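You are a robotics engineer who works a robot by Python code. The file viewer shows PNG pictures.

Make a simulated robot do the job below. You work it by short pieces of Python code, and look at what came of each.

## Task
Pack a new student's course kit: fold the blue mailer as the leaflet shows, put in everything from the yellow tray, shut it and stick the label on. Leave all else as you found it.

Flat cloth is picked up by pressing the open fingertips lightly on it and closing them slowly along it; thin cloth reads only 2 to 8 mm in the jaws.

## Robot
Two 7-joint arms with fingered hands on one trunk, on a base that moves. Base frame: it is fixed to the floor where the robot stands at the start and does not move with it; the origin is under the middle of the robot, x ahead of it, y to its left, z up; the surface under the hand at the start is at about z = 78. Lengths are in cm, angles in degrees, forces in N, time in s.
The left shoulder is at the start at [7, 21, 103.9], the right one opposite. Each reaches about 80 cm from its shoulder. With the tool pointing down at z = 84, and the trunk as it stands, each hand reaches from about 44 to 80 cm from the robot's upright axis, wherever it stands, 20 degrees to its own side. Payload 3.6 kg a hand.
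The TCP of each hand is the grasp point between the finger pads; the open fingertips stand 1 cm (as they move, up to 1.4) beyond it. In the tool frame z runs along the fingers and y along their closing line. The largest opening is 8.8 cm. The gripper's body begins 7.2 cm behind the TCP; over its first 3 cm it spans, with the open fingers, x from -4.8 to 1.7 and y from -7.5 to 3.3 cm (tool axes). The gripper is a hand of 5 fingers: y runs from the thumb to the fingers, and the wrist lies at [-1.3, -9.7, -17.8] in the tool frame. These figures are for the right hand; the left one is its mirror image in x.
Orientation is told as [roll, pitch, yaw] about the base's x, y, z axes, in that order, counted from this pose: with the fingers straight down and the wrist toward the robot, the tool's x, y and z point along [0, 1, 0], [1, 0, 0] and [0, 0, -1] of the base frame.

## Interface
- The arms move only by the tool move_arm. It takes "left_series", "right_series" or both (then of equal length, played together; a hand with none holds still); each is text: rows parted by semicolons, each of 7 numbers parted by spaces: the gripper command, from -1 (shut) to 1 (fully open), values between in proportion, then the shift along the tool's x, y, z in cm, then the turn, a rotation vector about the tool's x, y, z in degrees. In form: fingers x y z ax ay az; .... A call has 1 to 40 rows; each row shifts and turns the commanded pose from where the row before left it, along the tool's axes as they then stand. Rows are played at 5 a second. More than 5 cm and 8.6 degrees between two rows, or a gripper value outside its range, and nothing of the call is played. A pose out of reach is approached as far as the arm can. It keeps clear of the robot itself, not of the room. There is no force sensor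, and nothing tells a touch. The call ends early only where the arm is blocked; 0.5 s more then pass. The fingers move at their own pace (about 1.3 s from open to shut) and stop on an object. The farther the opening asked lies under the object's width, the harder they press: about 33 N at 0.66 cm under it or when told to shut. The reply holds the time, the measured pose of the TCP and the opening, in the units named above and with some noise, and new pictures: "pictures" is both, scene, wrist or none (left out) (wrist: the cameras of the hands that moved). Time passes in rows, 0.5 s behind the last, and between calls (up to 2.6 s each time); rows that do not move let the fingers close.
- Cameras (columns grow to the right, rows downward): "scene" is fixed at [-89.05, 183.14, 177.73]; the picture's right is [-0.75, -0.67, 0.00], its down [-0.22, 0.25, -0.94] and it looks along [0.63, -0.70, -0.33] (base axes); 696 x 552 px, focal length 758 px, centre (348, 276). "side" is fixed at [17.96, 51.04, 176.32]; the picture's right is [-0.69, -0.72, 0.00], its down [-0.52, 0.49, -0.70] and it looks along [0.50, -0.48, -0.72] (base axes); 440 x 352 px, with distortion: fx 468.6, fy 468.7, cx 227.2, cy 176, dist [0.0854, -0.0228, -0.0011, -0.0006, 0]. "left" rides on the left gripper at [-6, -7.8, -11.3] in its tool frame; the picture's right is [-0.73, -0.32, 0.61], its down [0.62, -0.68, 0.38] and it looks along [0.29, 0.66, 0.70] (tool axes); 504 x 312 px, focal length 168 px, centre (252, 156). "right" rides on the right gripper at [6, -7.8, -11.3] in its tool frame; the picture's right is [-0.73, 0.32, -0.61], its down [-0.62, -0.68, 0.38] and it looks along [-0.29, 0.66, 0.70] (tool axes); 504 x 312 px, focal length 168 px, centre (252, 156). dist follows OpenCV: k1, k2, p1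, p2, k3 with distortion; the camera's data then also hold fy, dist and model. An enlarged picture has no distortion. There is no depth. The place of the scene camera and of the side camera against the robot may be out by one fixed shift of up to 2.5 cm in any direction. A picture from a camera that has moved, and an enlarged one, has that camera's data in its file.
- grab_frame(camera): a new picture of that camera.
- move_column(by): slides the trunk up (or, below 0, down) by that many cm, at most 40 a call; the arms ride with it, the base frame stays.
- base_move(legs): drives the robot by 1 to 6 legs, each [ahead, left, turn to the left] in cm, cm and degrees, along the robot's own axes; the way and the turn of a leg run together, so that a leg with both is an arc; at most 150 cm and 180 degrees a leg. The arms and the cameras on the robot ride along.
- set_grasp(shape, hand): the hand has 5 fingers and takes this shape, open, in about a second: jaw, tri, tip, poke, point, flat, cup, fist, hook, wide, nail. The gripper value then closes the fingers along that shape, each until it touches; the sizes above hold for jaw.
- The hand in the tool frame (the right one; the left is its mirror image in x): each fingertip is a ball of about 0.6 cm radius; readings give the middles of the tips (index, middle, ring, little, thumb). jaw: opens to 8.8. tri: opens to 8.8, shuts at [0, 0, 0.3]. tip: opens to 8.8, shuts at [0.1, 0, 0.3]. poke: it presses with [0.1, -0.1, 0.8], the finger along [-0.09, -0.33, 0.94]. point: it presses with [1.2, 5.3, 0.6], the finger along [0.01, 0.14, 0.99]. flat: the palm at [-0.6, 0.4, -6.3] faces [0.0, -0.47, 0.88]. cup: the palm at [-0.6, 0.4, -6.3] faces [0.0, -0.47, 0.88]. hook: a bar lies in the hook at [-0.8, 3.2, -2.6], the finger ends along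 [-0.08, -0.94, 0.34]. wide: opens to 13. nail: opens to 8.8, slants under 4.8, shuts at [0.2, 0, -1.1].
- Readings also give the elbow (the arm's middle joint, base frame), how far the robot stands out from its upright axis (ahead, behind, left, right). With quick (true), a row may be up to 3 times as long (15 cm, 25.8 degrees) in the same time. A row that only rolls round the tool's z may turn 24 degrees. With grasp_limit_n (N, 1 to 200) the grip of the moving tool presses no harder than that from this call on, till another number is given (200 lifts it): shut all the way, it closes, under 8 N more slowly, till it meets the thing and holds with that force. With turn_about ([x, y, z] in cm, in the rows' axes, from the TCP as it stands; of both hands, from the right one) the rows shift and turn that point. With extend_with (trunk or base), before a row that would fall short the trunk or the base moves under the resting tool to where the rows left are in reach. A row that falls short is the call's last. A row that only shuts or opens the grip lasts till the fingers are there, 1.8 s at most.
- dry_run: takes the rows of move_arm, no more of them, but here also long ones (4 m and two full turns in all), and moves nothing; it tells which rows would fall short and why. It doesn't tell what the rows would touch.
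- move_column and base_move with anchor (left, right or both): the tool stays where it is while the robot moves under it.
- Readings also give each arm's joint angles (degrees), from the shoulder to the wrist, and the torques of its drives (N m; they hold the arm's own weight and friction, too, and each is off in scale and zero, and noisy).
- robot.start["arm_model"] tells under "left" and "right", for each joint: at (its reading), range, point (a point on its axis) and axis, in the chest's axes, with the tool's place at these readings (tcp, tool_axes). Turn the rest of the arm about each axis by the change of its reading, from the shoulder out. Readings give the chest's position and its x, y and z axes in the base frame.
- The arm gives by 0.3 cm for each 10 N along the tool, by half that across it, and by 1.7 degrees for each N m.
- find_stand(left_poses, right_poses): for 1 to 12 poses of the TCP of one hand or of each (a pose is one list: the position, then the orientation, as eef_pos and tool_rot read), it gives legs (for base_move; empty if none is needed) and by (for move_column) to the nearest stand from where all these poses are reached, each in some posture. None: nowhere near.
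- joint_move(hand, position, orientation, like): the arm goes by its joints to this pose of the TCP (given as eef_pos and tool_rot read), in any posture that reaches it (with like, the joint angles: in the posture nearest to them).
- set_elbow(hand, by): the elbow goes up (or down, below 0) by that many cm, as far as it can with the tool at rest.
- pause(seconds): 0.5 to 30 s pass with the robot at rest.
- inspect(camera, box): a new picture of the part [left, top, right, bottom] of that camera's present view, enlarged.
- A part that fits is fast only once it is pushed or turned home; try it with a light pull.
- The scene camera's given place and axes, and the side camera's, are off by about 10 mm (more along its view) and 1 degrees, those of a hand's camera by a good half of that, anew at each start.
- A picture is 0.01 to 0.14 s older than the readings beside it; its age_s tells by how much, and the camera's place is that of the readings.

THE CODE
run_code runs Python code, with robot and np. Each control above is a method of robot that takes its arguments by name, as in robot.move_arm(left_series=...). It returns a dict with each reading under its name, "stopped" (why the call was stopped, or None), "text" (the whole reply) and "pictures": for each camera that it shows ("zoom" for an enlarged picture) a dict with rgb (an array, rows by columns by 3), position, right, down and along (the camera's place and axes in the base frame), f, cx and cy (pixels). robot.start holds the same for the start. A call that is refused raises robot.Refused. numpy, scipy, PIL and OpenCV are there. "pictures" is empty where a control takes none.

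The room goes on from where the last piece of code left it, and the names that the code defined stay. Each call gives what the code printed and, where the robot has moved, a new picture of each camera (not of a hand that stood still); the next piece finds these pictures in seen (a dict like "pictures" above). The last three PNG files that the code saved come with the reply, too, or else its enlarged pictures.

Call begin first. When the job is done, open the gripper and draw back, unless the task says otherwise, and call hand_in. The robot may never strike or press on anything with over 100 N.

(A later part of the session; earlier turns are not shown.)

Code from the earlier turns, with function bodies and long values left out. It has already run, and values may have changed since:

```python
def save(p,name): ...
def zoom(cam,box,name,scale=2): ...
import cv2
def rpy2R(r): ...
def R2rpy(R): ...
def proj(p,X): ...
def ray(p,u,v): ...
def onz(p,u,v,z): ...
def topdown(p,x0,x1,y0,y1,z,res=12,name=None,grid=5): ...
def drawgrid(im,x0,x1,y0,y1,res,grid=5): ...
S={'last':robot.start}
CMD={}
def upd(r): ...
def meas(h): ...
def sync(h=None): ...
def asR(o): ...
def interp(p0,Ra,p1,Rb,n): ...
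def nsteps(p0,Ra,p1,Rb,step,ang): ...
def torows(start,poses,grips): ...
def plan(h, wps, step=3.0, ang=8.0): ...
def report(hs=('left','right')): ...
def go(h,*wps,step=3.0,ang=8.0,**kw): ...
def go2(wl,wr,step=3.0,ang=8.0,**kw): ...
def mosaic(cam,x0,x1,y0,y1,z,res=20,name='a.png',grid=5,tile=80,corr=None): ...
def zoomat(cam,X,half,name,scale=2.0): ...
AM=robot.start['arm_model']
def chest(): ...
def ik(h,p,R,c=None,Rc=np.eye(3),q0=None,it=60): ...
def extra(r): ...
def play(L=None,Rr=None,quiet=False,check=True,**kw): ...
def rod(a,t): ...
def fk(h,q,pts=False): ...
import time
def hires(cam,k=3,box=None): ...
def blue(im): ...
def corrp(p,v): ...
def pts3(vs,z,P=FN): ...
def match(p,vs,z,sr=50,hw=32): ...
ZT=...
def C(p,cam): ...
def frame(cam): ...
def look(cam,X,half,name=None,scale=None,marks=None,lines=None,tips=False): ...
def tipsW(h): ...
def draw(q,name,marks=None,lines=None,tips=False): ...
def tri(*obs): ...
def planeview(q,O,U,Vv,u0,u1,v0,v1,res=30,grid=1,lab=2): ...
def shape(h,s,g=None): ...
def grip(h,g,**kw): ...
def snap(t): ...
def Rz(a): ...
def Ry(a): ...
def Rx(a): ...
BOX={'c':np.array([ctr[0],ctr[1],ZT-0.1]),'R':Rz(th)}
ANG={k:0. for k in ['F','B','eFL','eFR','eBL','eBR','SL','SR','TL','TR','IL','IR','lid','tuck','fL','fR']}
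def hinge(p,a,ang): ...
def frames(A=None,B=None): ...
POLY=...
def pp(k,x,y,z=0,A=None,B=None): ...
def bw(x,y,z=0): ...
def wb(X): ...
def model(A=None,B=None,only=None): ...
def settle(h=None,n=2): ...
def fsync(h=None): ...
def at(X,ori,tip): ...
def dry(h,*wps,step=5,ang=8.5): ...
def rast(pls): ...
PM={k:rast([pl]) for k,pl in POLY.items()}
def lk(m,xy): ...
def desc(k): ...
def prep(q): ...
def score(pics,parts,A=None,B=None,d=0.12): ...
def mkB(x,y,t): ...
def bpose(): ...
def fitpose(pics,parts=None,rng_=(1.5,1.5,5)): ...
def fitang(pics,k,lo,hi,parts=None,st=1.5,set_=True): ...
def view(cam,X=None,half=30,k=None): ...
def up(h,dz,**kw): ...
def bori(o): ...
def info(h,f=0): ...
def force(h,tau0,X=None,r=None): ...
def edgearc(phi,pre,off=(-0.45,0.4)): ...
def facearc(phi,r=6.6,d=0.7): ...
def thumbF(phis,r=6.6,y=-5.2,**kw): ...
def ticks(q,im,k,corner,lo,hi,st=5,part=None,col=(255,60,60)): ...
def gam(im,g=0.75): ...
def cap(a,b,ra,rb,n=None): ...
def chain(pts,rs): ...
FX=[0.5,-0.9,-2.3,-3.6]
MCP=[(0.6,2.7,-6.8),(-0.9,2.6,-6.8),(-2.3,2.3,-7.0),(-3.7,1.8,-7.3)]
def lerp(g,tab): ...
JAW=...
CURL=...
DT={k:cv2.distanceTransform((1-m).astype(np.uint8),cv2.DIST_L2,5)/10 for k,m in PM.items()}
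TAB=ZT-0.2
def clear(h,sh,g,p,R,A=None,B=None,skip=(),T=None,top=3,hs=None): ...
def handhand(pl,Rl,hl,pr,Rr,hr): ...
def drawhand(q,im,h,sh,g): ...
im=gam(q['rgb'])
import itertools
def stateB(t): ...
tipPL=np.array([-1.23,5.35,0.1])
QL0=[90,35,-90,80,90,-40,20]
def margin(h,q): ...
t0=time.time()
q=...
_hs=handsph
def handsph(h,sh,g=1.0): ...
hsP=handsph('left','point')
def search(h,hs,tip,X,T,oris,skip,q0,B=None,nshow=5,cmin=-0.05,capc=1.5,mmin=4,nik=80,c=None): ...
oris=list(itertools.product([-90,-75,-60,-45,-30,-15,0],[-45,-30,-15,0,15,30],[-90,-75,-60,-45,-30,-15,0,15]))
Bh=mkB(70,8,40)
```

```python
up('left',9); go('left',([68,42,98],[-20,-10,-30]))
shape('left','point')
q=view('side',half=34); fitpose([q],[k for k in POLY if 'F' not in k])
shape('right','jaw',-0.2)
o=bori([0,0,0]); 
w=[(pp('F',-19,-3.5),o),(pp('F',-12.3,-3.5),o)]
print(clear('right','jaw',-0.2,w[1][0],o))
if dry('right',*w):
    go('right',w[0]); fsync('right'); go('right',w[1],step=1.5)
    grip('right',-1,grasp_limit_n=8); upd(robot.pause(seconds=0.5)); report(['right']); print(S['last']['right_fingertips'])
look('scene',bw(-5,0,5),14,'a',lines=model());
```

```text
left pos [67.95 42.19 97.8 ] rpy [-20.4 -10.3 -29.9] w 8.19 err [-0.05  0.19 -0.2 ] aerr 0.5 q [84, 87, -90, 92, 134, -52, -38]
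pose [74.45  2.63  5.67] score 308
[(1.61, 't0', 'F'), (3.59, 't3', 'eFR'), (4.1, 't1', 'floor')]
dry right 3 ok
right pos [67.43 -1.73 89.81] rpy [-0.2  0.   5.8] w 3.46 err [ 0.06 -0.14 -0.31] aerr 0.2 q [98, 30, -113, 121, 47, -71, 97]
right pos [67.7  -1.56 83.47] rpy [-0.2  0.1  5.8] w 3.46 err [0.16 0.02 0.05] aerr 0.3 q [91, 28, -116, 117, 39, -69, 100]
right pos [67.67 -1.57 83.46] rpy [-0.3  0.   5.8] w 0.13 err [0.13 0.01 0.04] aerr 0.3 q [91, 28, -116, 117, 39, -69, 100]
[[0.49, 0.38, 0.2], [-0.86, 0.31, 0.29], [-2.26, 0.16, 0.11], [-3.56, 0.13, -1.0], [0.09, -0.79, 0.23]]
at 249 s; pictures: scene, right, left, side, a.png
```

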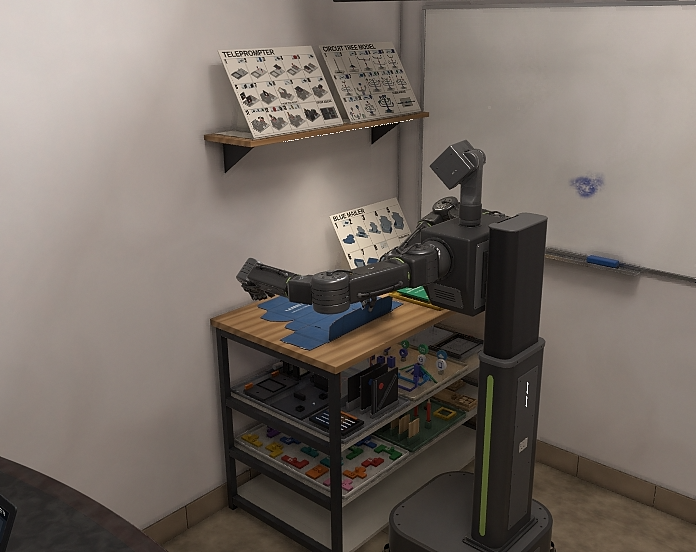

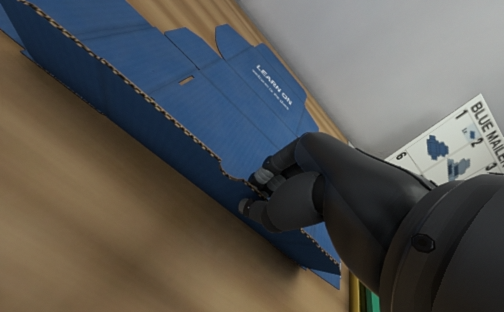

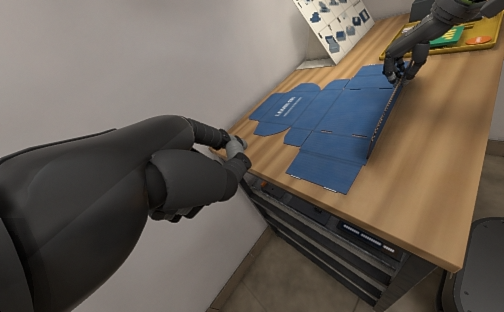

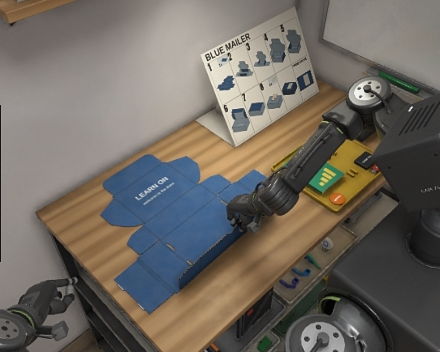

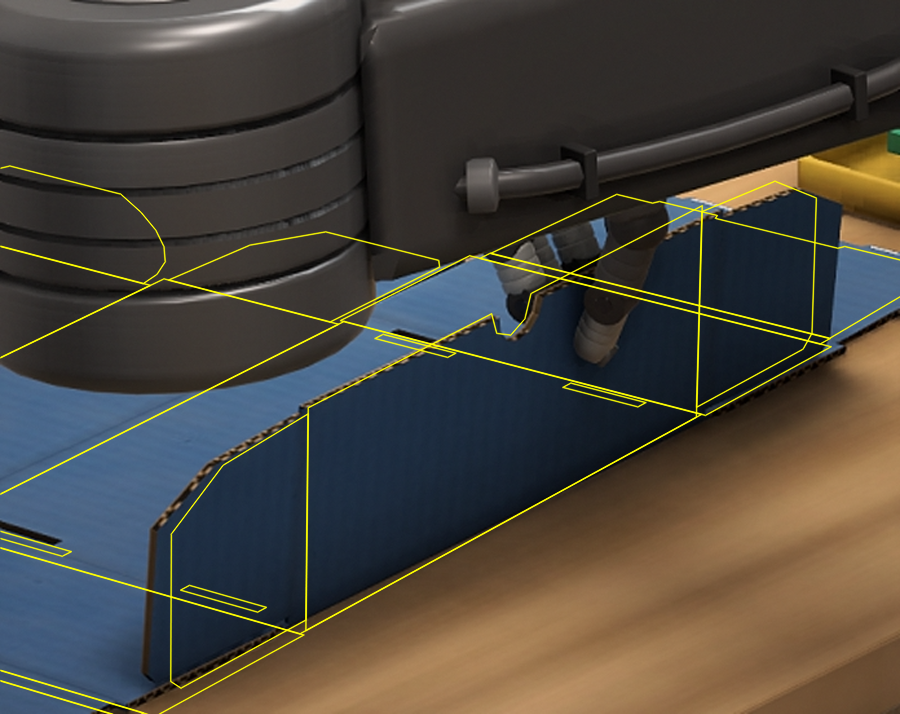

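```python
def flatparts(): return [k for k in POLY if 'F' not in k]
def drag(h,x,y,t,dz=0.15,n=None,run=True):
    v0=bpose(); v1=np.array([x,y,t],float); p,R=CMD[h]; pl=BOX['R'].T@(p-BOX['c']); Rl=BOX['R'].T@R
    n=n or int(max(abs(v1[2]-v0[2])/4,np.linalg.norm(v1[:2]-v0[:2])/1.2,2))+1; w=[]
    for i in range(1,n+1):
        B=mkB(*(v0+(v1-v0)*i/n)); w.append((B['c']+B['R']@pl+[0,0,dz if i<n else 0],B['R']@Rl))
    if dry(h,*w[1::2],w[-1]) and run: go(h,*w); BOX.update(mkB(*v1))
q=view('side',half=34); fitpose([q],flatparts())
drag('right',70,11,40)
q=view('side',half=38); fitpose([q,view('left')],flatparts()); draw(q,'a.png',lines=model());
```

```text
pose [74.69  2.31  3.11] score 316
dry right 6 ok
right pos [66.67  3.65 83.54] rpy [ 0.  -0.3 42.5] w 0.23 err [0.05 0.05 0.12] aerr 0.3 q [96, 26, -122, 112, 43, -40, 71]
pose [74.2  14.99 36.46] score 121
at 251 s; pictures: scene, right, side, a.png
```

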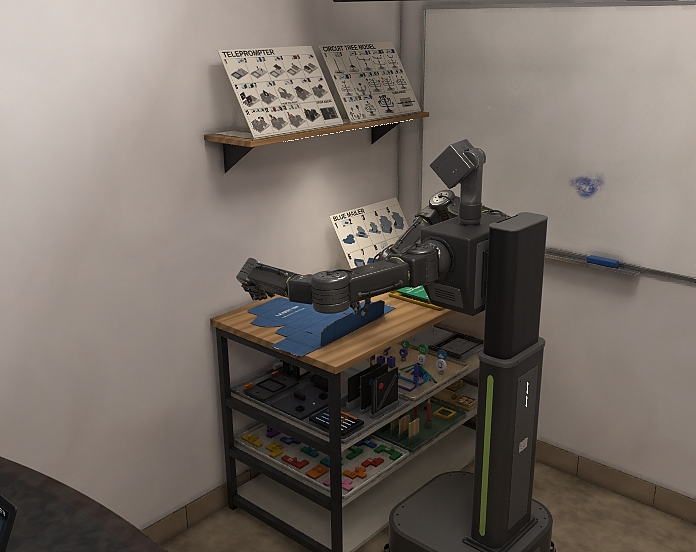

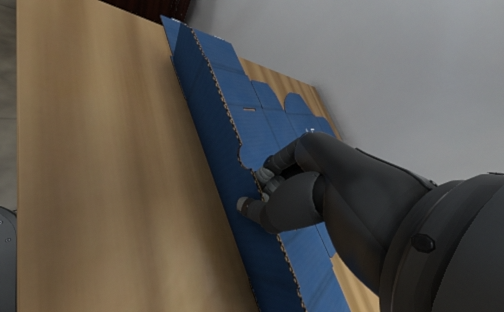

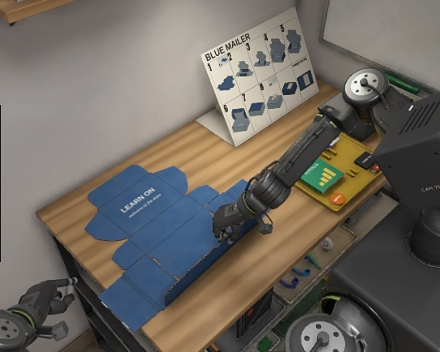

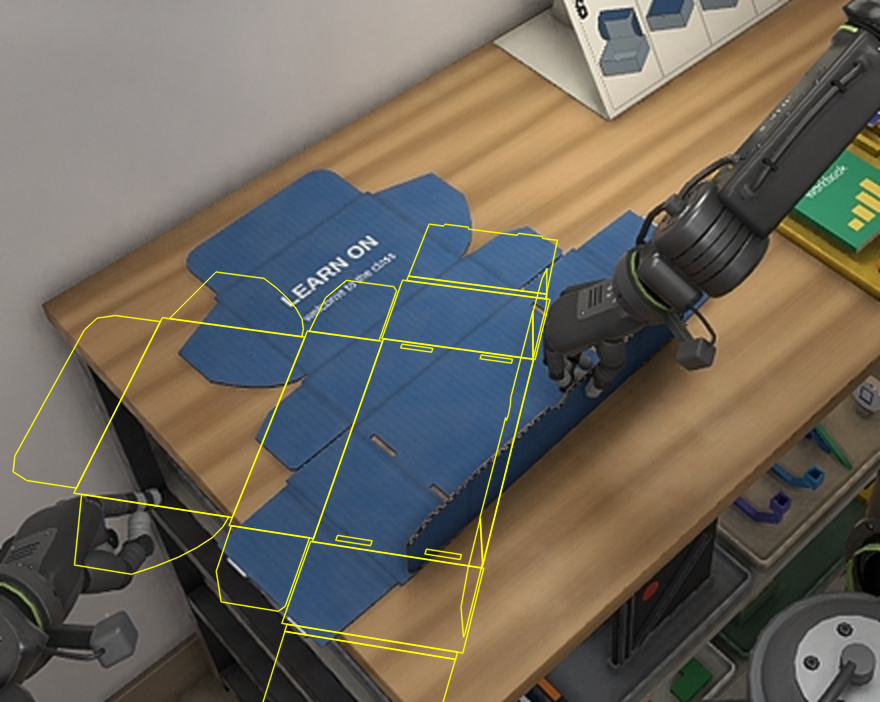

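```python
BOX.update(mkB(73.7,7.6,3.5)); fitpose([q],flatparts(),rng_=(2,2,4))
piv=wb(meas('right')[0]); print(piv)
upd(robot.pause(seconds=0.5)); tipPL=np.array(S['last']['left_fingertips'][0]); print(tipPL)
oL=rpy2R([0,-10,-30]); loc=np.array([10.5,8.5,0])
def about(pl,t):
    P=bw(*pl); R=Rz(t); c=P-R@np.array(pl); return mkB(c[0],c[1],t)
w0=[at(bw(*loc)+[0,0,10],oL,tipPL),at(bw(*loc)+[0,0,1.5],oL,tipPL)]
ws=[]
for t in np.linspace(bpose()[2],41,12):
    B=about([piv[0],piv[1],0],t); ws.append(at(B['c']+B['R']@loc+[0,0,0.5],Rz(t-bpose()[2])@Rz(0)@oL if False else oL,tipPL))
print(handhand(*ws[0],hsP,*meas('right'),handsph('right','jaw',-1)),clear('left','point',1,*ws[0],skip=[('t0','*')]),clear('left','point',1,*ws[-1],B=B,skip=[('t0','*')]))
if dry('left',*w0,ws[0],ws[5],ws[-1]):
    go('left',*w0); fsync('left'); go('left',ws[0],step=0.5); info('left'); go('left',*ws[1:],step=1.2); info('left'); up('left',4)
    BOX.update(B); q=view('side',half=38); fitpose([q],flatparts(),rng_=(2,2,5)); draw(q,'a.png',lines=model());
```

```text
pose [73.79  7.51  3.99] score 300
[-7.37 -3.35  5.27]
[-1.06  5.03  0.2 ]
(11.8, 'cam', 'palm') [(0.61, 'f0', 'B'), (0.81, 'f0', 'table'), (1.78, 'f0', 'eBL')] [(0.61, 'f0', 'B'), (0.81, 'f0', 'table'), (1.69, 'f0', 'eBL')]
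dry left 13 ok
left pos [79.89 20.09 79.06] rpy [ -0.2 -10.2 -30.2] w 0.01 err [ 0.01 -0.04 -0.03] aerr 0.4 q [72, 48, -99, 90, 49, -24, 36]
left pos [79.86 20.14 78.18] rpy [ -0.3 -10.4 -29.6] w 0.01 err [-0.02  0.01  0.09] aerr 0.6 q [70, 47, -98, 89, 47, -24, 38]
left err [-0.02  0.01  0.09] tip [10.57  8.24  0.93] [-1.27, 5.31, -0.06] tau [13.12, 0.7, 6.2, -0.09, 0.21, 0.48, 0.03]
left pos [68.59 27.67 78.15] rpy [ -0.3 -10.4 -29.6] w 8.05 err [-0.01 -0.06  0.06] aerr 0.6 q [60, 70, -94, 111, 33, -22, 44]
left err [-0.01 -0.06  0.06] tip [-0.15 16.54  0.9 ] [-1.27, 5.31, -0.06] tau [8.47, 4.01, 5.19, 0.52, 0.18, 0.44, 0.01]
pose [77.98 13.33 39.21] score 60
at 263 s; pictures: scene, left, side, a.png
```

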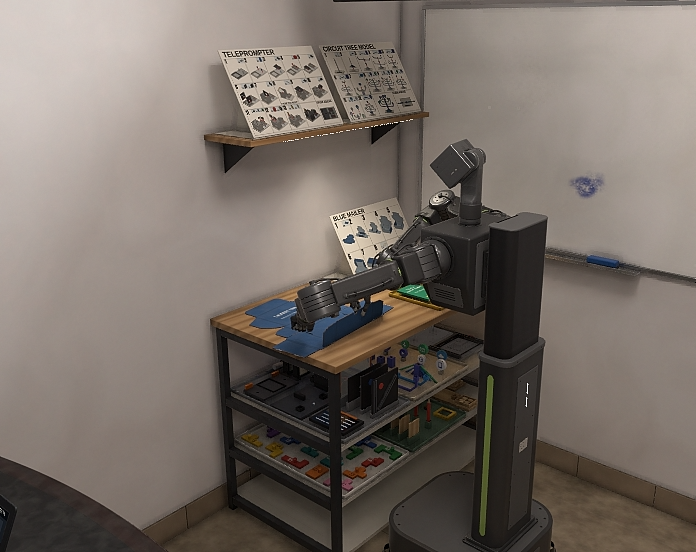

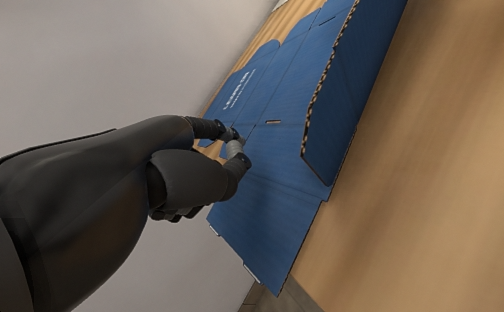

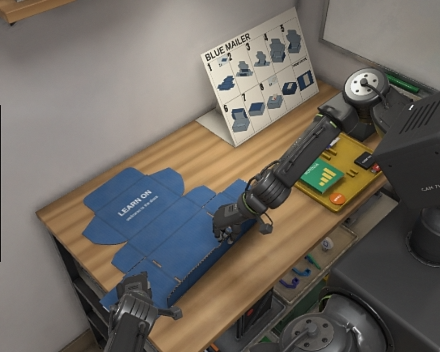

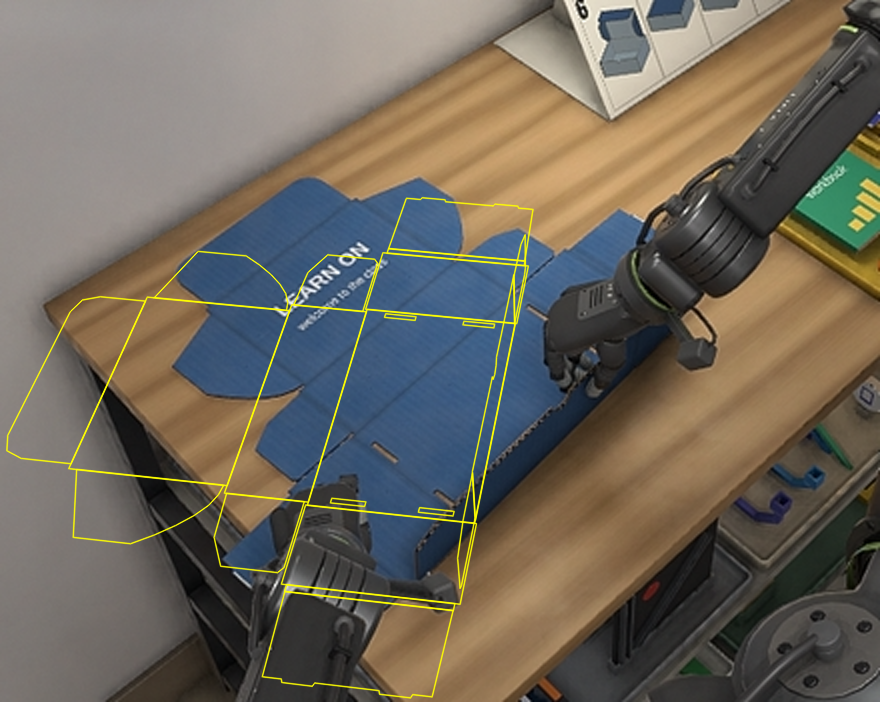

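```python
BOX.update(mkB(73.6,7.9,7)); fitpose([q],flatparts(),rng_=(1,1,3))
piv=wb(meas('right')[0]); print(piv)
tipPL=np.array([-1.23,5.35,0.05])
loc=np.array([-6.5,9.5,5.8]); ws=[]
for t in np.linspace(bpose()[2],40,10):
    B=about([piv[0],piv[1],0],t); ws.append(at(B['c']+B['R']@loc,rpy2R([-10,0,-55+0.5*t]),tipPL))
w0=[(CMD['left'][0]+[0,0,8],None),(ws[0][0]+[1.0,0,6],ws[0][1]),(ws[0][0]+[1.0,0,0],ws[0][1])]
print(handhand(*ws[0],hsP,*meas('right'),handsph('right','jaw',-1)),handhand(*ws[-1],hsP,*meas('right'),handsph('right','jaw',-1)),clear('left','point',1,*ws[0],skip=[('t0','*')]),clear('left','point',1,*ws[-1],B=B,skip=[('t0','*')]))
if dry('left',*w0,ws[0],ws[5],ws[-1]):
    go('left',*w0); go('left',*ws,step=0.8); info('left'); go('left',(CMD['left'][0]+B['R']@[0.8,0,0],None),(CMD['left'][0]+B['R']@[0.8,0,5],None),quiet=True)
    BOX.update(B); q=view('side',half=38); fitpose([q],flatparts(),rng_=(2,2,5)); draw(q,'a.png',lines=model());
```

```text
pose [73.62  7.76  6.38] score 276
[-7.38 -3.31  5.28]
(10.5, 't0', 'f0') (11.1, 't0', 'f0') [(0.18, 'f0', 'F'), (0.36, 'f0', 'eFL'), (5.73, 'f0', 'floor')] [(0.24, 'f0', 'F'), (0.53, 'f0', 'eFL'), (5.73, 'f0', 'floor')]
dry left 12 ok
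left pos [64.74 21.57 84.03] rpy [-10.1  -0.1 -51.9] w 8.05 err [-0.02  0.13  0.12] aerr 0.2 q [76, 66, -98, 113, 92, -38, -9]
left pos [55.43 17.99 84.03] rpy [-10.3  -0.3 -34.6] w 8.05 err [ 0.02 -0.11  0.12] aerr 0.6 q [66, 73, -97, 139, 42, -42, 50]
left err [ 0.02 -0.11  0.12] tip [-13.68   7.91   6.13] [-1.13, 5.27, -0.14] tau [7.23, 1.5, 4.22, 1.25, 0.21, 0.55, -0.03]
pose [70.61 10.66 36.33] score 234
at 272 s; pictures: scene, left, side, a.png
```

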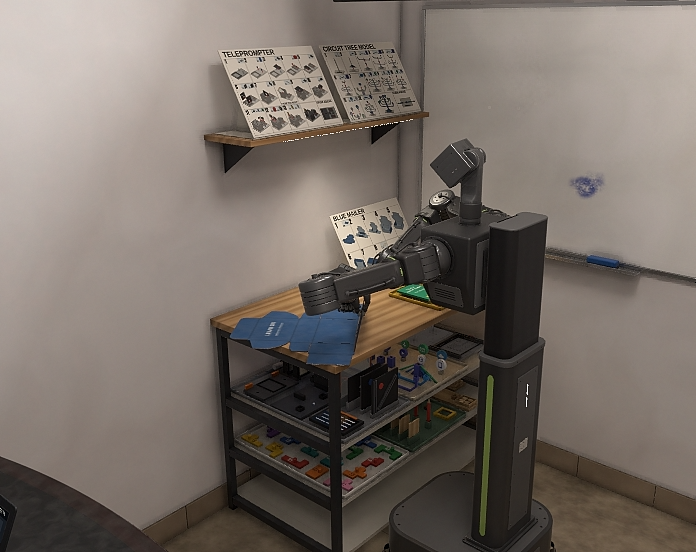

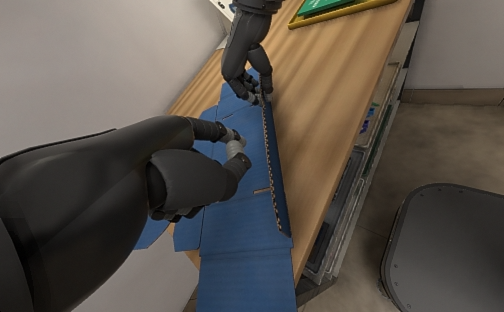

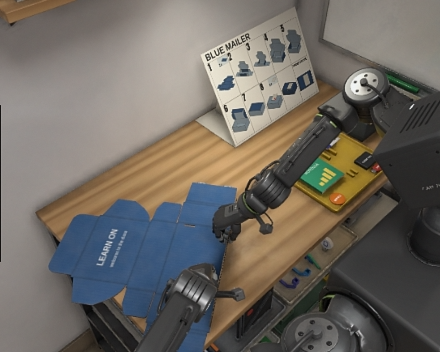

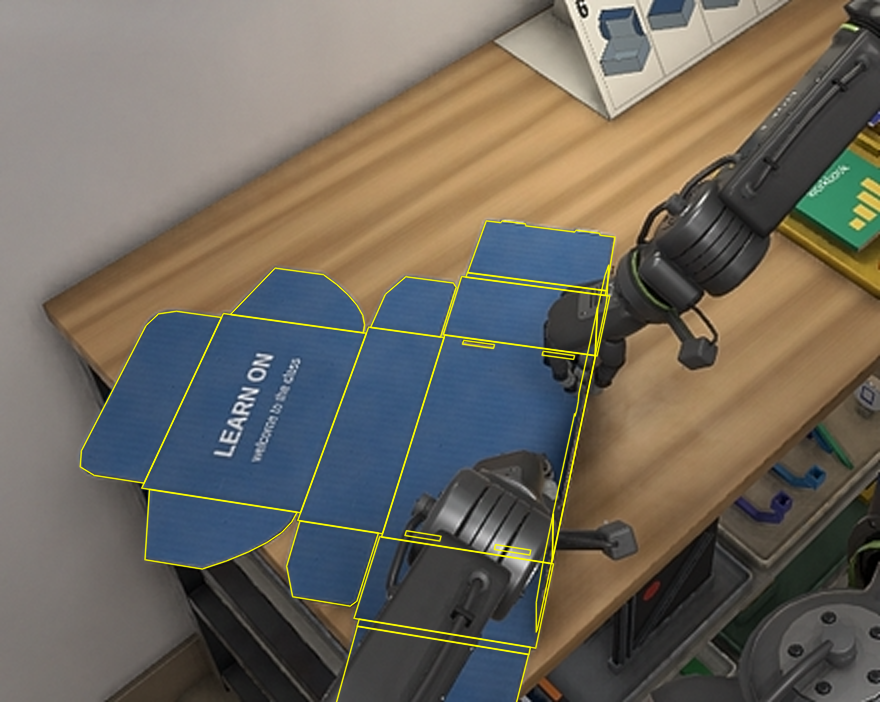

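```python
grip('right',-0.2,grasp_limit_n=200); up('right',6); shape('right','poke')
q=view('side',half=38); fitpose([q],flatparts(),rng_=(.5,.5,2))
hsK=handsph('right','poke'); tipK=np.array([0.22,0.0,0.28]); QR0=[95,28,-120,110,45,-40,70]
T=frames({'B':123,'lid':17,'fL':15})
for x in [-4,-3,-2]:
    print(x); search('right',hsK,tipK,bw(x,0,0.7),T,list(itertools.product([0,15,30],[-30,-20,-10,0],[-15,0,15,30,45])),[('t0 f0','floor'),('t0 f0','table')],QR0,nshow=3,cmin=-0.5)
for t in [0,15,35,60,90,122]:
    T=frames(stateB(t)); X=(T['fL']@[20.8,13.8,-0.7,1])[:3]; print(t,X)
    search('left',hsP,tipPL,X,T,list(itertools.product([-100,-90,-80,-70,-60,-50,-40],[-15,0,15,30],[-75,-60,-45,-30,-20,-10])),[('t0','fL'),('*','table')] if t<20 else [('t0','fL')],[45,70,-85,95,110,0,40],nshow=3,capc=0.3)
```

```text
pose [70.62 10.64 36.24] score 240
-4
 n 0 0
-3
 n 0 0
-2
 n 2 2
    (15, -10, -15) [(-0.33, 'palm', 'F'), (-0.21, 'wrist', 'tuck')] [  73.   23. -108.  102.   16.  -46.   97.]
    (0, -20, 30) [(-0.37, 'f4', 'F'), (-0.36, 'palm', 'lid')] [  78.   25. -115.   94.   18.   -9.   62.]
0 [79.24 34.07 77.57]
 n 47 19
    (-100, 0, -10) [(0.18, 'f0', 'fL'), (3.14, 'cam', 'IL')] [  8.  18.   8.  55. 138. -54. -31.]
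    (-100, 15, -10) [(0.13, 'f0', 'fL'), (1.58, 'wrist', 'IL')] [  1.  25.   0.  71. 137. -37.  -8.]
    (-100, 30, -10) [(0.07, 'f0', 'fL'), (1.21, 'wrist', 'IL')] [ -0.  39. -13.  81. 138. -22.  15.]
15 [78.69 33.73 82.39]
 n 77 39
    (-100, 0, -10) [(0.21, 'f0', 'fL'), (1.25, 'wrist', 'IL')] [  2.  20.   8.  72. 136. -44. -21.]
    (-100, 0, -20) [(0.26, 'f0', 'fL'), (2.8, 'f1', 'eBL')] [  7.  28.  -0.  62. 143. -55. -22.]
    (-90, -15, -10) [(0.16, 'f0', 'fL'), (2.54, 'wrist', 'IL')] [  5.  18.  11.  67. 132. -51. -39.]
35 [75.95 31.7  87.69]
 n 107 46
    (-80, -15, -30) [(0.3, 'f0', 'fL'), (1.41, 'wrist', 'table')] [  3.  39.  -2.  78. 137. -52. -29.]
    (-90, 0, -20) [(0.26, 'f0', 'fL'), (2.19, 'wrist', 'table')] [ -5.  39.  -1.  90. 136. -36. -10.]
    (-70, 0, -45) [(0.3, 'f0', 'fL'), (3.32, 't0', 'lid')] [ 19.  56. -25.  74. 137. -58. -15.]
60 [72.01 28.82 90.86]
 n 135 48
    (-80, -15, -30) [(0.33, 'f0', 'fL'), (3.18, 'f3', 'eBL')] [ -9.  41.   3.  96. 135. -44. -23.]
    (-60, -15, -45) [(0.34, 'f0', 'fL'), (3.32, 't0', 'lid')] [ -1.  59. -10.  95. 135. -44. -26.]
    (-60, 0, -45) [(0.36, 'f0', 'fL'), (3.32, 't0', 'lid')] [ 12.  72. -27.  98. 138. -41. -10.]
90 [66.42 24.72 91.53]
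 n 147 56
    (-90, -15, -30) [(0.31, 'f0', 'fL'), (2.22, 'wrist', 'table')] [-18.  31.   7. 105. 136. -47. -24.]
    (-90, 0, -30) [(0.31, 'f0', 'fL'), (3.32, 't0', 'lid')] [-24.  44.   4. 113. 138. -33.  -7.]
    (-80, -15, -30) [(0.33, 'f0', 'fL'), (3.27, 'f3', 'eBL')] [-22.  36.   8. 111. 129. -39. -20.]
122 [61.02 20.77 88.35]
 n 146 65
    (-80, -15, -45) [(0.36, 'f0', 'fL'), (2.07, 'wrist', 'table')] [-22.  41.   1. 107. 137. -51. -30.]
    (-70, -15, -45) [(0.42, 'f0', 'fL'), (3.32, 't0', 'lid')] [-26.  46.   2. 114. 131. -42. -28.]
    (-70, 30, -60) [(0.59, 'f0', 'fL'), (3.32, 't0', 'lid')] [ 31.  78. -53. 111. 133. -52.  20.]
at 276 s; pictures: scene, right, side, 506_zoom.png
```

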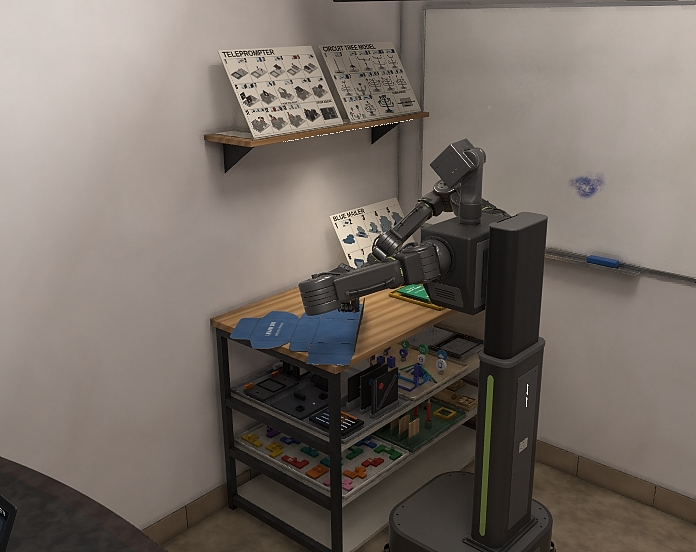

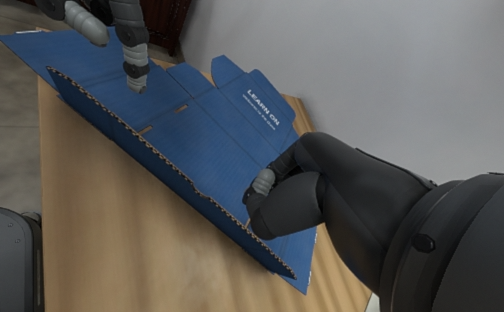

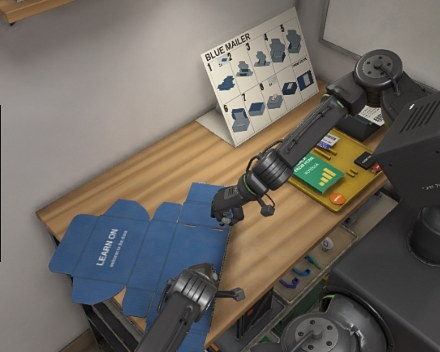

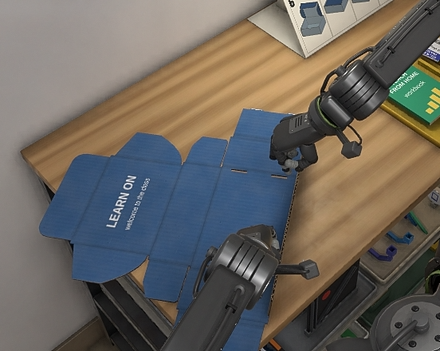

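```python
T=frames({'B':123,'lid':17,'fL':15})
for x,y in [(-2,-9),(-1,-9),(0,-9.3),(1.5,-9.3)]:
    print(x,y); search('right',hsK,tipK,bw(x,y,0.7),T,list(itertools.product([0,15,30,45],[-40,-30,-20,-10,0,10],[-15,0,15,30,45,60])),[('t0 f0','floor'),('t0 f0','table'),('t0 f0','SR')],QR0,nshow=3,cmin=-0.3)
```

```text
-2 -9
 n 13 4
    (45, 10, 0) [(0.03, 'f3', 'SR'), (0.23, 'f3', 'table')] [ 69.  25. -96.  61. 132. -43. -10.]
    (15, -10, -15) [(-0.03, 'palm', 'eFR'), (0.05, 'palm', 'fR')] [  76.   32. -109.   97.   23.  -32.   89.]
    (45, 0, 15) [(-0.05, 'palm', 'fR'), (0.34, 'f3', 'SR')] [ 65.  18. -88.  46. 138. -58. -36.]
-1 -9
 n 9 4
    (0, -20, 0) [(-0.17, 'palm', 'F'), (-0.17, 'palm', 'lid')] [  73.   31. -108.   97.    4.  -33.   84.]
    (45, 10, 0) [(-0.18, 'palm', 'eBR'), (-0.13, 'cam', 'fR')] [ 69.  23. -95.  58. 132. -44. -10.]
    (0, -20, -15) [(-0.24, 'palm', 'lid'), (-0.18, 'palm', 'F')] [  73.   27. -110.  100.    3.  -52.   96.]
0 -9.3
 n 4 1
    (30, -40, 30) [(0.16, 'palm', 'fR'), (0.58, 'f3', 'eBR')] [  66.    5. -135.   19.   39.   77.   77.]
1.5 -9.3
 n 0 0
at 276 s; pictures: none, as the robot has not moved
```

```python
def press(h,X,o,tip,depth=0.75,show=True):
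    # X: contact ball centre at first touch
    go(h,at(X+[0,0,1.0],o,tip),quiet=True); fsync(h); go(h,at(X-[0,0,depth],o,tip),step=0.5,quiet=True)
    if show: upd(robot.pause(seconds=0.5)); info(h)
go('left',(CMD['left'][0]+[0,0,5],None),([64,44,98],[-30,-10,-20]))
oK=bori([0,-5,0])
for t in [95,105,110]: print(t,clear('right','poke',1,*at(bw(-1.3,0,0.7),oK,tipK),A=stateB(t),skip=[('t0 f0','floor'),('t0 f0','table')]))
go('right',at(bw(-1.3,0,11),oK,tipK),quiet=True); press('right',bw(-1.3,0,0.7),oK,tipK,depth=0.2)
OB={0:[-100,0,-15],15:[-95,0,-17],35:[-85,0,-24],60:[-67,0,-42],90:[-60,10,-55],125:[-55,15,-65]}
def oriB(t): ks=sorted(OB); return bori([np.interp(t,ks,[OB[k][i] for k in ks]) for i in range(3)])
def poseB(t,d=-0.7,x=20.8,y=13.8): return at(pp('fL',x,y,d,A=stateB(t)),oriB(t),tipPL)
for t in [0,15,35,60,90,105,122]: print(t,clear('left','point',1,*poseB(t),A=stateB(t),skip=[('t0','fL')]+([('*','table')] if t<25 else [])),handhand(*poseB(t),hsP,*CMD['right'],hsK))
w=[at(bw(20.8,23,12),oriB(0),tipPL),at(bw(20.8,22,-2),oriB(0),tipPL),poseB(0,-2)]
dry('left',*w,*[poseB(t) for t in [15,35,60,90,105]])
```

```text
EXTRA {'left hand out of reach, approached as far as the arm can': 'row 2 (row 2: joint 4 at its end (1 is at the shoulder); short by 1.3 cm and 0.0 degrees)'}
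STOPPED: None
left pos [56.07 18.61 92.69] rpy [-10.1  -0.3 -34.7] w 0.0 err [ -7.93 -25.39  -5.31] aerr 25.5 q [78, 78, -88, 144, 65, -50, 42]
Traceback (most recent call last):
  File "code41", line 6, in <module>
    go('left',(CMD['left'][0]+[0,0,5],None),([64,44,98],[-30,-10,-20]))
    ~~^^^^^^^^^^^^^^^^^^^^^^^^^^^^^^^^^^^^^^^^^^^^^^^^^^^^^^^^^^^^^^^^^
  File "code5", line 62, in go
    return play(L=t,**kw) if h=='left' else play(Rr=t,**kw)
           ~~~~^^^^^^^^^^
  File "code10", line 20, in play
    raise RuntimeError('move ended early')
RuntimeError: move ended early
at 277 s; pictures: scene, left, side
```

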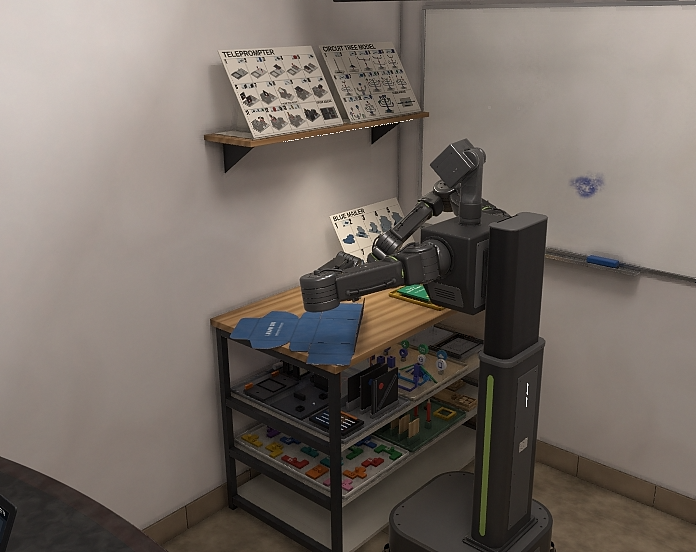

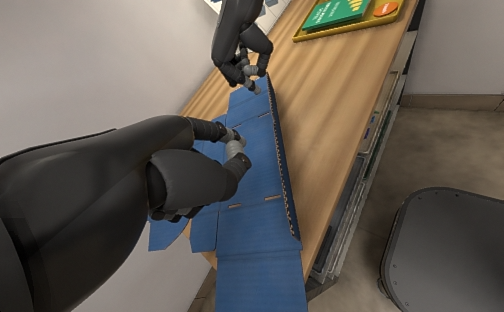

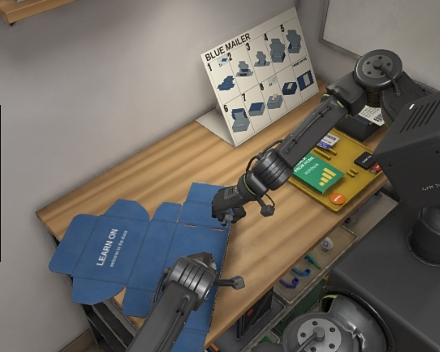

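```python
go('left',([62,26,94],None),([68,44,96],[-30,-10,-20]))
oK=bori([0,-5,0])
for t in [95,105,110]: print(t,clear('right','poke',1,*at(bw(-1.3,0,0.7),oK,tipK),A=stateB(t),skip=[('t0 f0','floor'),('t0 f0','table')]))
go('right',at(bw(-1.3,0,11),oK,tipK),quiet=True); press('right',bw(-1.3,0,0.7),oK,tipK,depth=0.2)
OB={0:[-100,0,-15],15:[-95,0,-17],35:[-85,0,-24],60:[-67,0,-42],90:[-60,10,-55],125:[-55,15,-65]}
def oriB(t): ks=sorted(OB); return bori([np.interp(t,ks,[OB[k][i] for k in ks]) for i in range(3)])
def poseB(t,d=-0.7,x=20.8,y=13.8): return at(pp('fL',x,y,d,A=stateB(t)),oriB(t),tipPL)
for t in [0,15,35,60,90,105,122]: print(t,clear('left','point',1,*poseB(t),A=stateB(t),skip=[('t0','fL')]+([('*','table')] if t<25 else [])),handhand(*poseB(t),hsP,*CMD['right'],hsK))
w=[at(bw(20.8,23,12),oriB(0),tipPL),at(bw(20.8,22,-2),oriB(0),tipPL),poseB(0,-2)]
dry('left',*w,*[poseB(t) for t in [15,35,60,90,105]])
```

```text
left pos [68.27 44.03 96.05] rpy [-30.   -9.7 -20.3] w 0.0 err [0.27 0.03 0.05] aerr 0.4 q [73, 88, -82, 88, 141, -52, -34]
95 [(1.55, 'palm', 'F'), (2.42, 'f4', 'floor'), (2.62, 'f4', 'table')]
105 [(1.55, 'palm', 'F'), (2.2, 'palm', 'lid'), (2.42, 'f4', 'floor')]
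110 [(1.28, 'palm', 'lid'), (1.55, 'palm', 'F'), (2.21, 'wrist', 'tuck')]
right err [-0.12 -0.01  0.03] tip [-1.42  0.08  0.5 ] [0.24, -0.02, 0.31] tau [13.25, 0.11, 3.5, -0.39, 0.12, -0.13, -0.01]
0 [(0.18, 'f0', 'fL'), (3.36, 't0', 'lid'), (3.91, 'f1', 'eBL')] (23.4, 't0', 'f1')
15 [(0.2, 'f0', 'fL'), (2.67, 'f1', 'eBL'), (3.31, 't0', 'lid')] (22.4, 't0', 'palm')
35 [(0.26, 'f0', 'fL'), (3.19, 'f3', 'eBL'), (3.32, 't0', 'lid')] (19.4, 't0', 'palm')
60 [(0.38, 'f0', 'fL'), (3.32, 't0', 'lid'), (5.65, 'f2', 'eBL')] (16.5, 't0', 'palm')
90 [(0.58, 'f0', 'fL'), (3.32, 't0', 'lid'), (5.99, 't0', 'eBL')] (13.4, 't0', 'palm')
105 [(0.63, 'f0', 'fL'), (3.32, 't0', 'lid'), (5.8, 'f3', 'eBL')] (12.4, 't0', 'palm')
122 [(0.64, 'f0', 'fL'), (3.32, 't0', 'lid'), (5.07, 'f3', 'eBL')] (10.0, 't0', 'cam')
dry left 26 ok
at 285 s; pictures: scene, right, left, side
```

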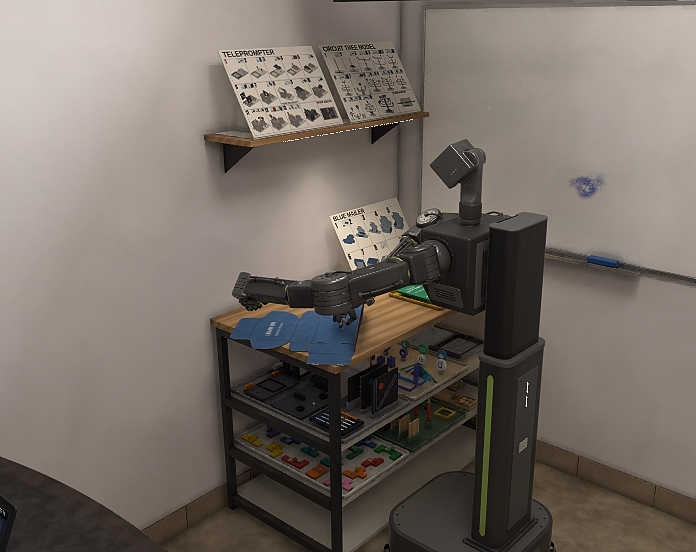

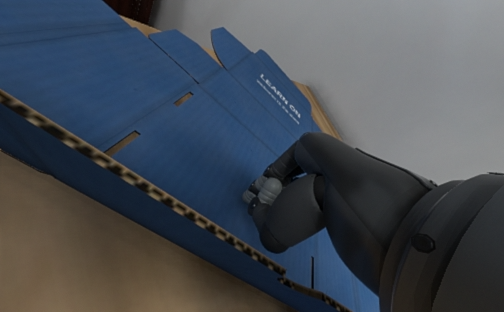

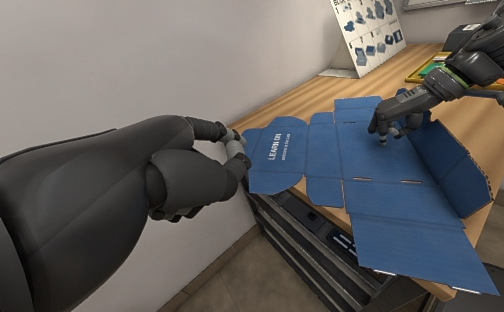

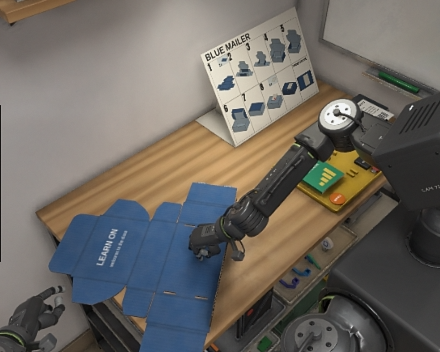

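```python
go('left',w[0]); print(S['last']['left_elbow'])
go('left',at(bw(20.8,22,3),oriB(0),tipPL)); print(S['last']['left_elbow'])
c,Rc=chest(); x,Rt,P,A=fk('left',S['last']['left_joint angles'],True); print(c+P@Rc.T, A[5])
look('scene',bw(8,25,5),35,'a',scale=1.4);
```

```text
left pos [69.05 39.36 89.  ] rpy [-99.7   0.3  20.9] w 0.0 err [ 0.18 -0.03 -0.05] aerr 0.5 q [-11, 46, 5, 84, 161, -44, -20]
[26.07, 45.91, 92.64]
left pos [69.44 38.49 80.07] rpy [-100.     0.3   21. ] w 0.0 err [-0.03 -0.1   0.02] aerr 0.4 q [0, 30, 10, 62, 143, -60, -22]
[30.28, 39.47, 88.2]
[[ 26.93  17.29 114.39]
 [ 26.94  24.08 114.38]
 [ 27.    28.62 106.37]
 [ 29.99  39.62  87.93]
 [ 36.78  44.03  82.47]
 [ 54.04  51.13  75.86]
 [ 58.68  48.27  76.62]] [0.14 0.47 0.87]
at 289 s; pictures: scene, left, side, a.png
```

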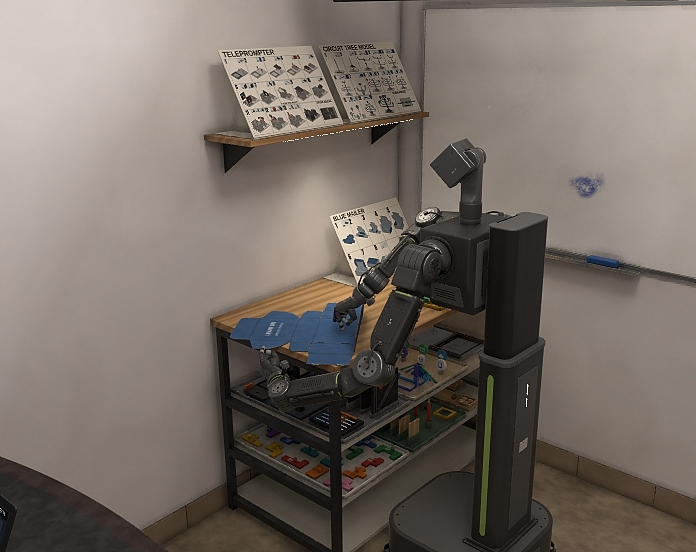

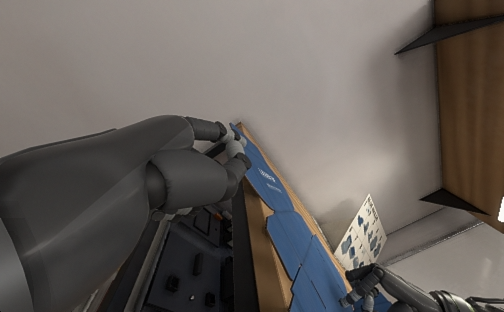

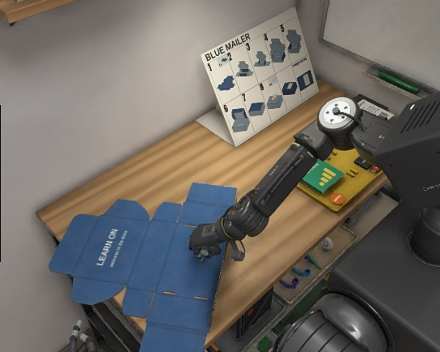

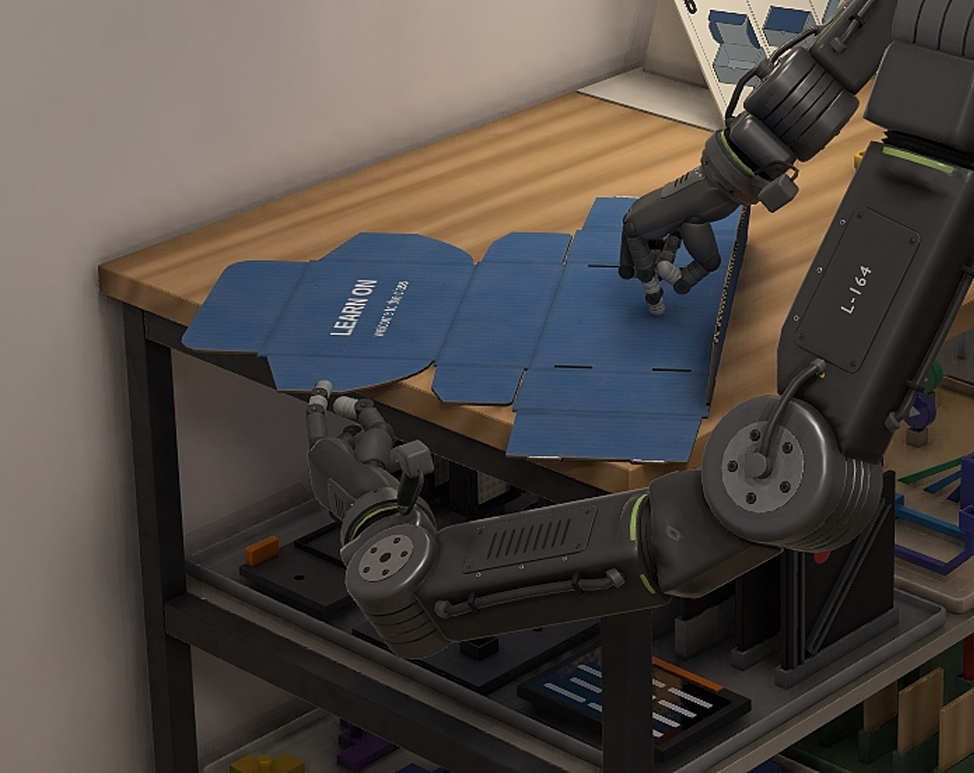

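```python
go('left',at(bw(20.8,22,-1.6),oriB(0),tipPL),poseB(0,-1.6),step=2)
go('right',at(bw(-1.3,0,-0.3),oK,tipK),step=0.4,quiet=True); info('right')
go('left',*[poseB(t) for t in [0,5,10,15,20,25,30,35]],step=1.5); info('left')
ANG.update(stateB(35))
look('scene',bw(12,8,6),24,'a',scale=1.4,lines=model());
```

```text
left pos [74.24 32.01 75.34] rpy [-99.9   0.3  21. ] w 0.0 err [-0.07  0.04 -0.11] aerr 0.4 q [13, 20, 6, 45, 138, -62, -31]
right err [-0.28 -0.08  0.88] tip [-1.29  0.05  0.59] [0.17, 0.27, 0.3] tau [4.88, 0.95, -1.62, -1.29, 1.51, -0.47, -0.15]
left pos [70.67 30.65 86.48] rpy [-85.    0.4  12.3] w 0.0 err [-0.01 -0.07  0.01] aerr 0.4 q [-4, 40, 0, 90, 128, -41, -3]
left err [-0.01 -0.07  0.01] tip [16.67 13.84  9.34] [-1.17, 5.3, 0.03] tau [7.32, 8.08, 4.94, 3.9, 1.08, -0.26, -0.04]
at 296 s; pictures: scene, left, side, a.png
```

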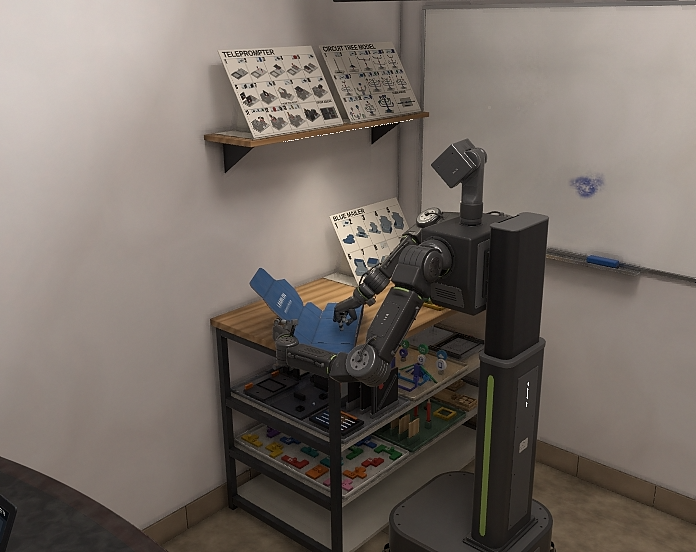

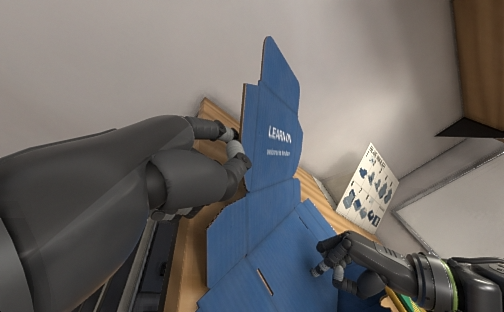

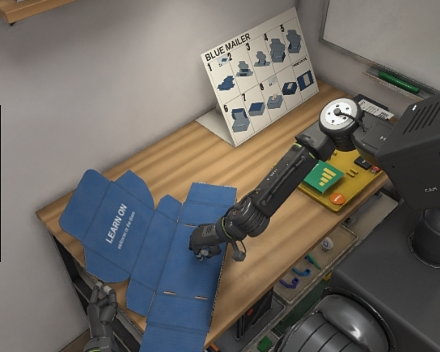

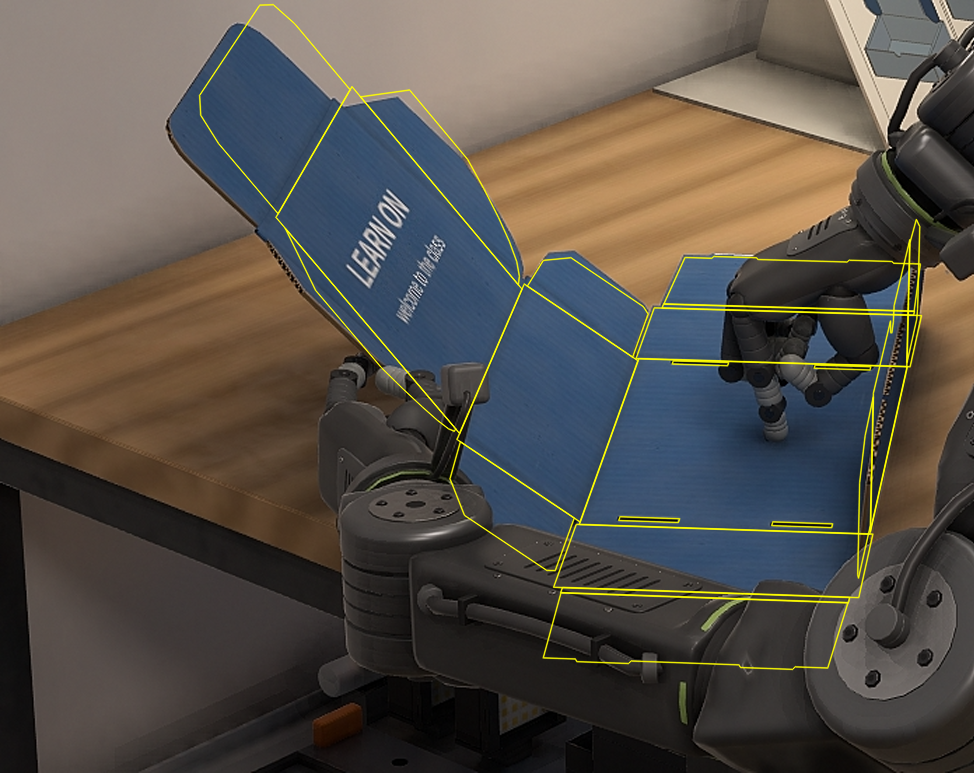

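```python
def stateB(t): return {'B':t,'lid':min(14,t/2),'fL':min(14,0.45*t)}
go('left',*[poseB(t) for t in range(40,104,5)],step=1.5); info('left')
ANG.update(stateB(100)); q1=view('side',half=30); q2=view('scene',bw(3,3,12),26); q3=view('left'); q4=view('right')
fitang([q1,q2,q3],'B',85,115,parts=['B','eBL','eBR']); fitang([q1,q2,q3],'lid',0,30,parts=['lid','tuck','fR'])
draw(q2,'a.png',lines=model());
```

```text
left pos [59.98 26.19 91.33] rpy [-58.4  11.4 -21.6] w 0.0 err [-0.08 -0.05  0.14] aerr 0.2 q [3, 68, -11, 109, 119, -59, 12]
left err [-0.08 -0.05  0.14] tip [ 2.91 13.96 13.04] [-1.23, 5.25, 0.01] tau [6.83, 9.06, 5.19, 1.17, 0.99, 0.04, -0.09]
B = 114.0 (score 25, next 11)
lid = 17.0 (score 20, next 18)
at 299 s; pictures: scene, left, side, a.png
```

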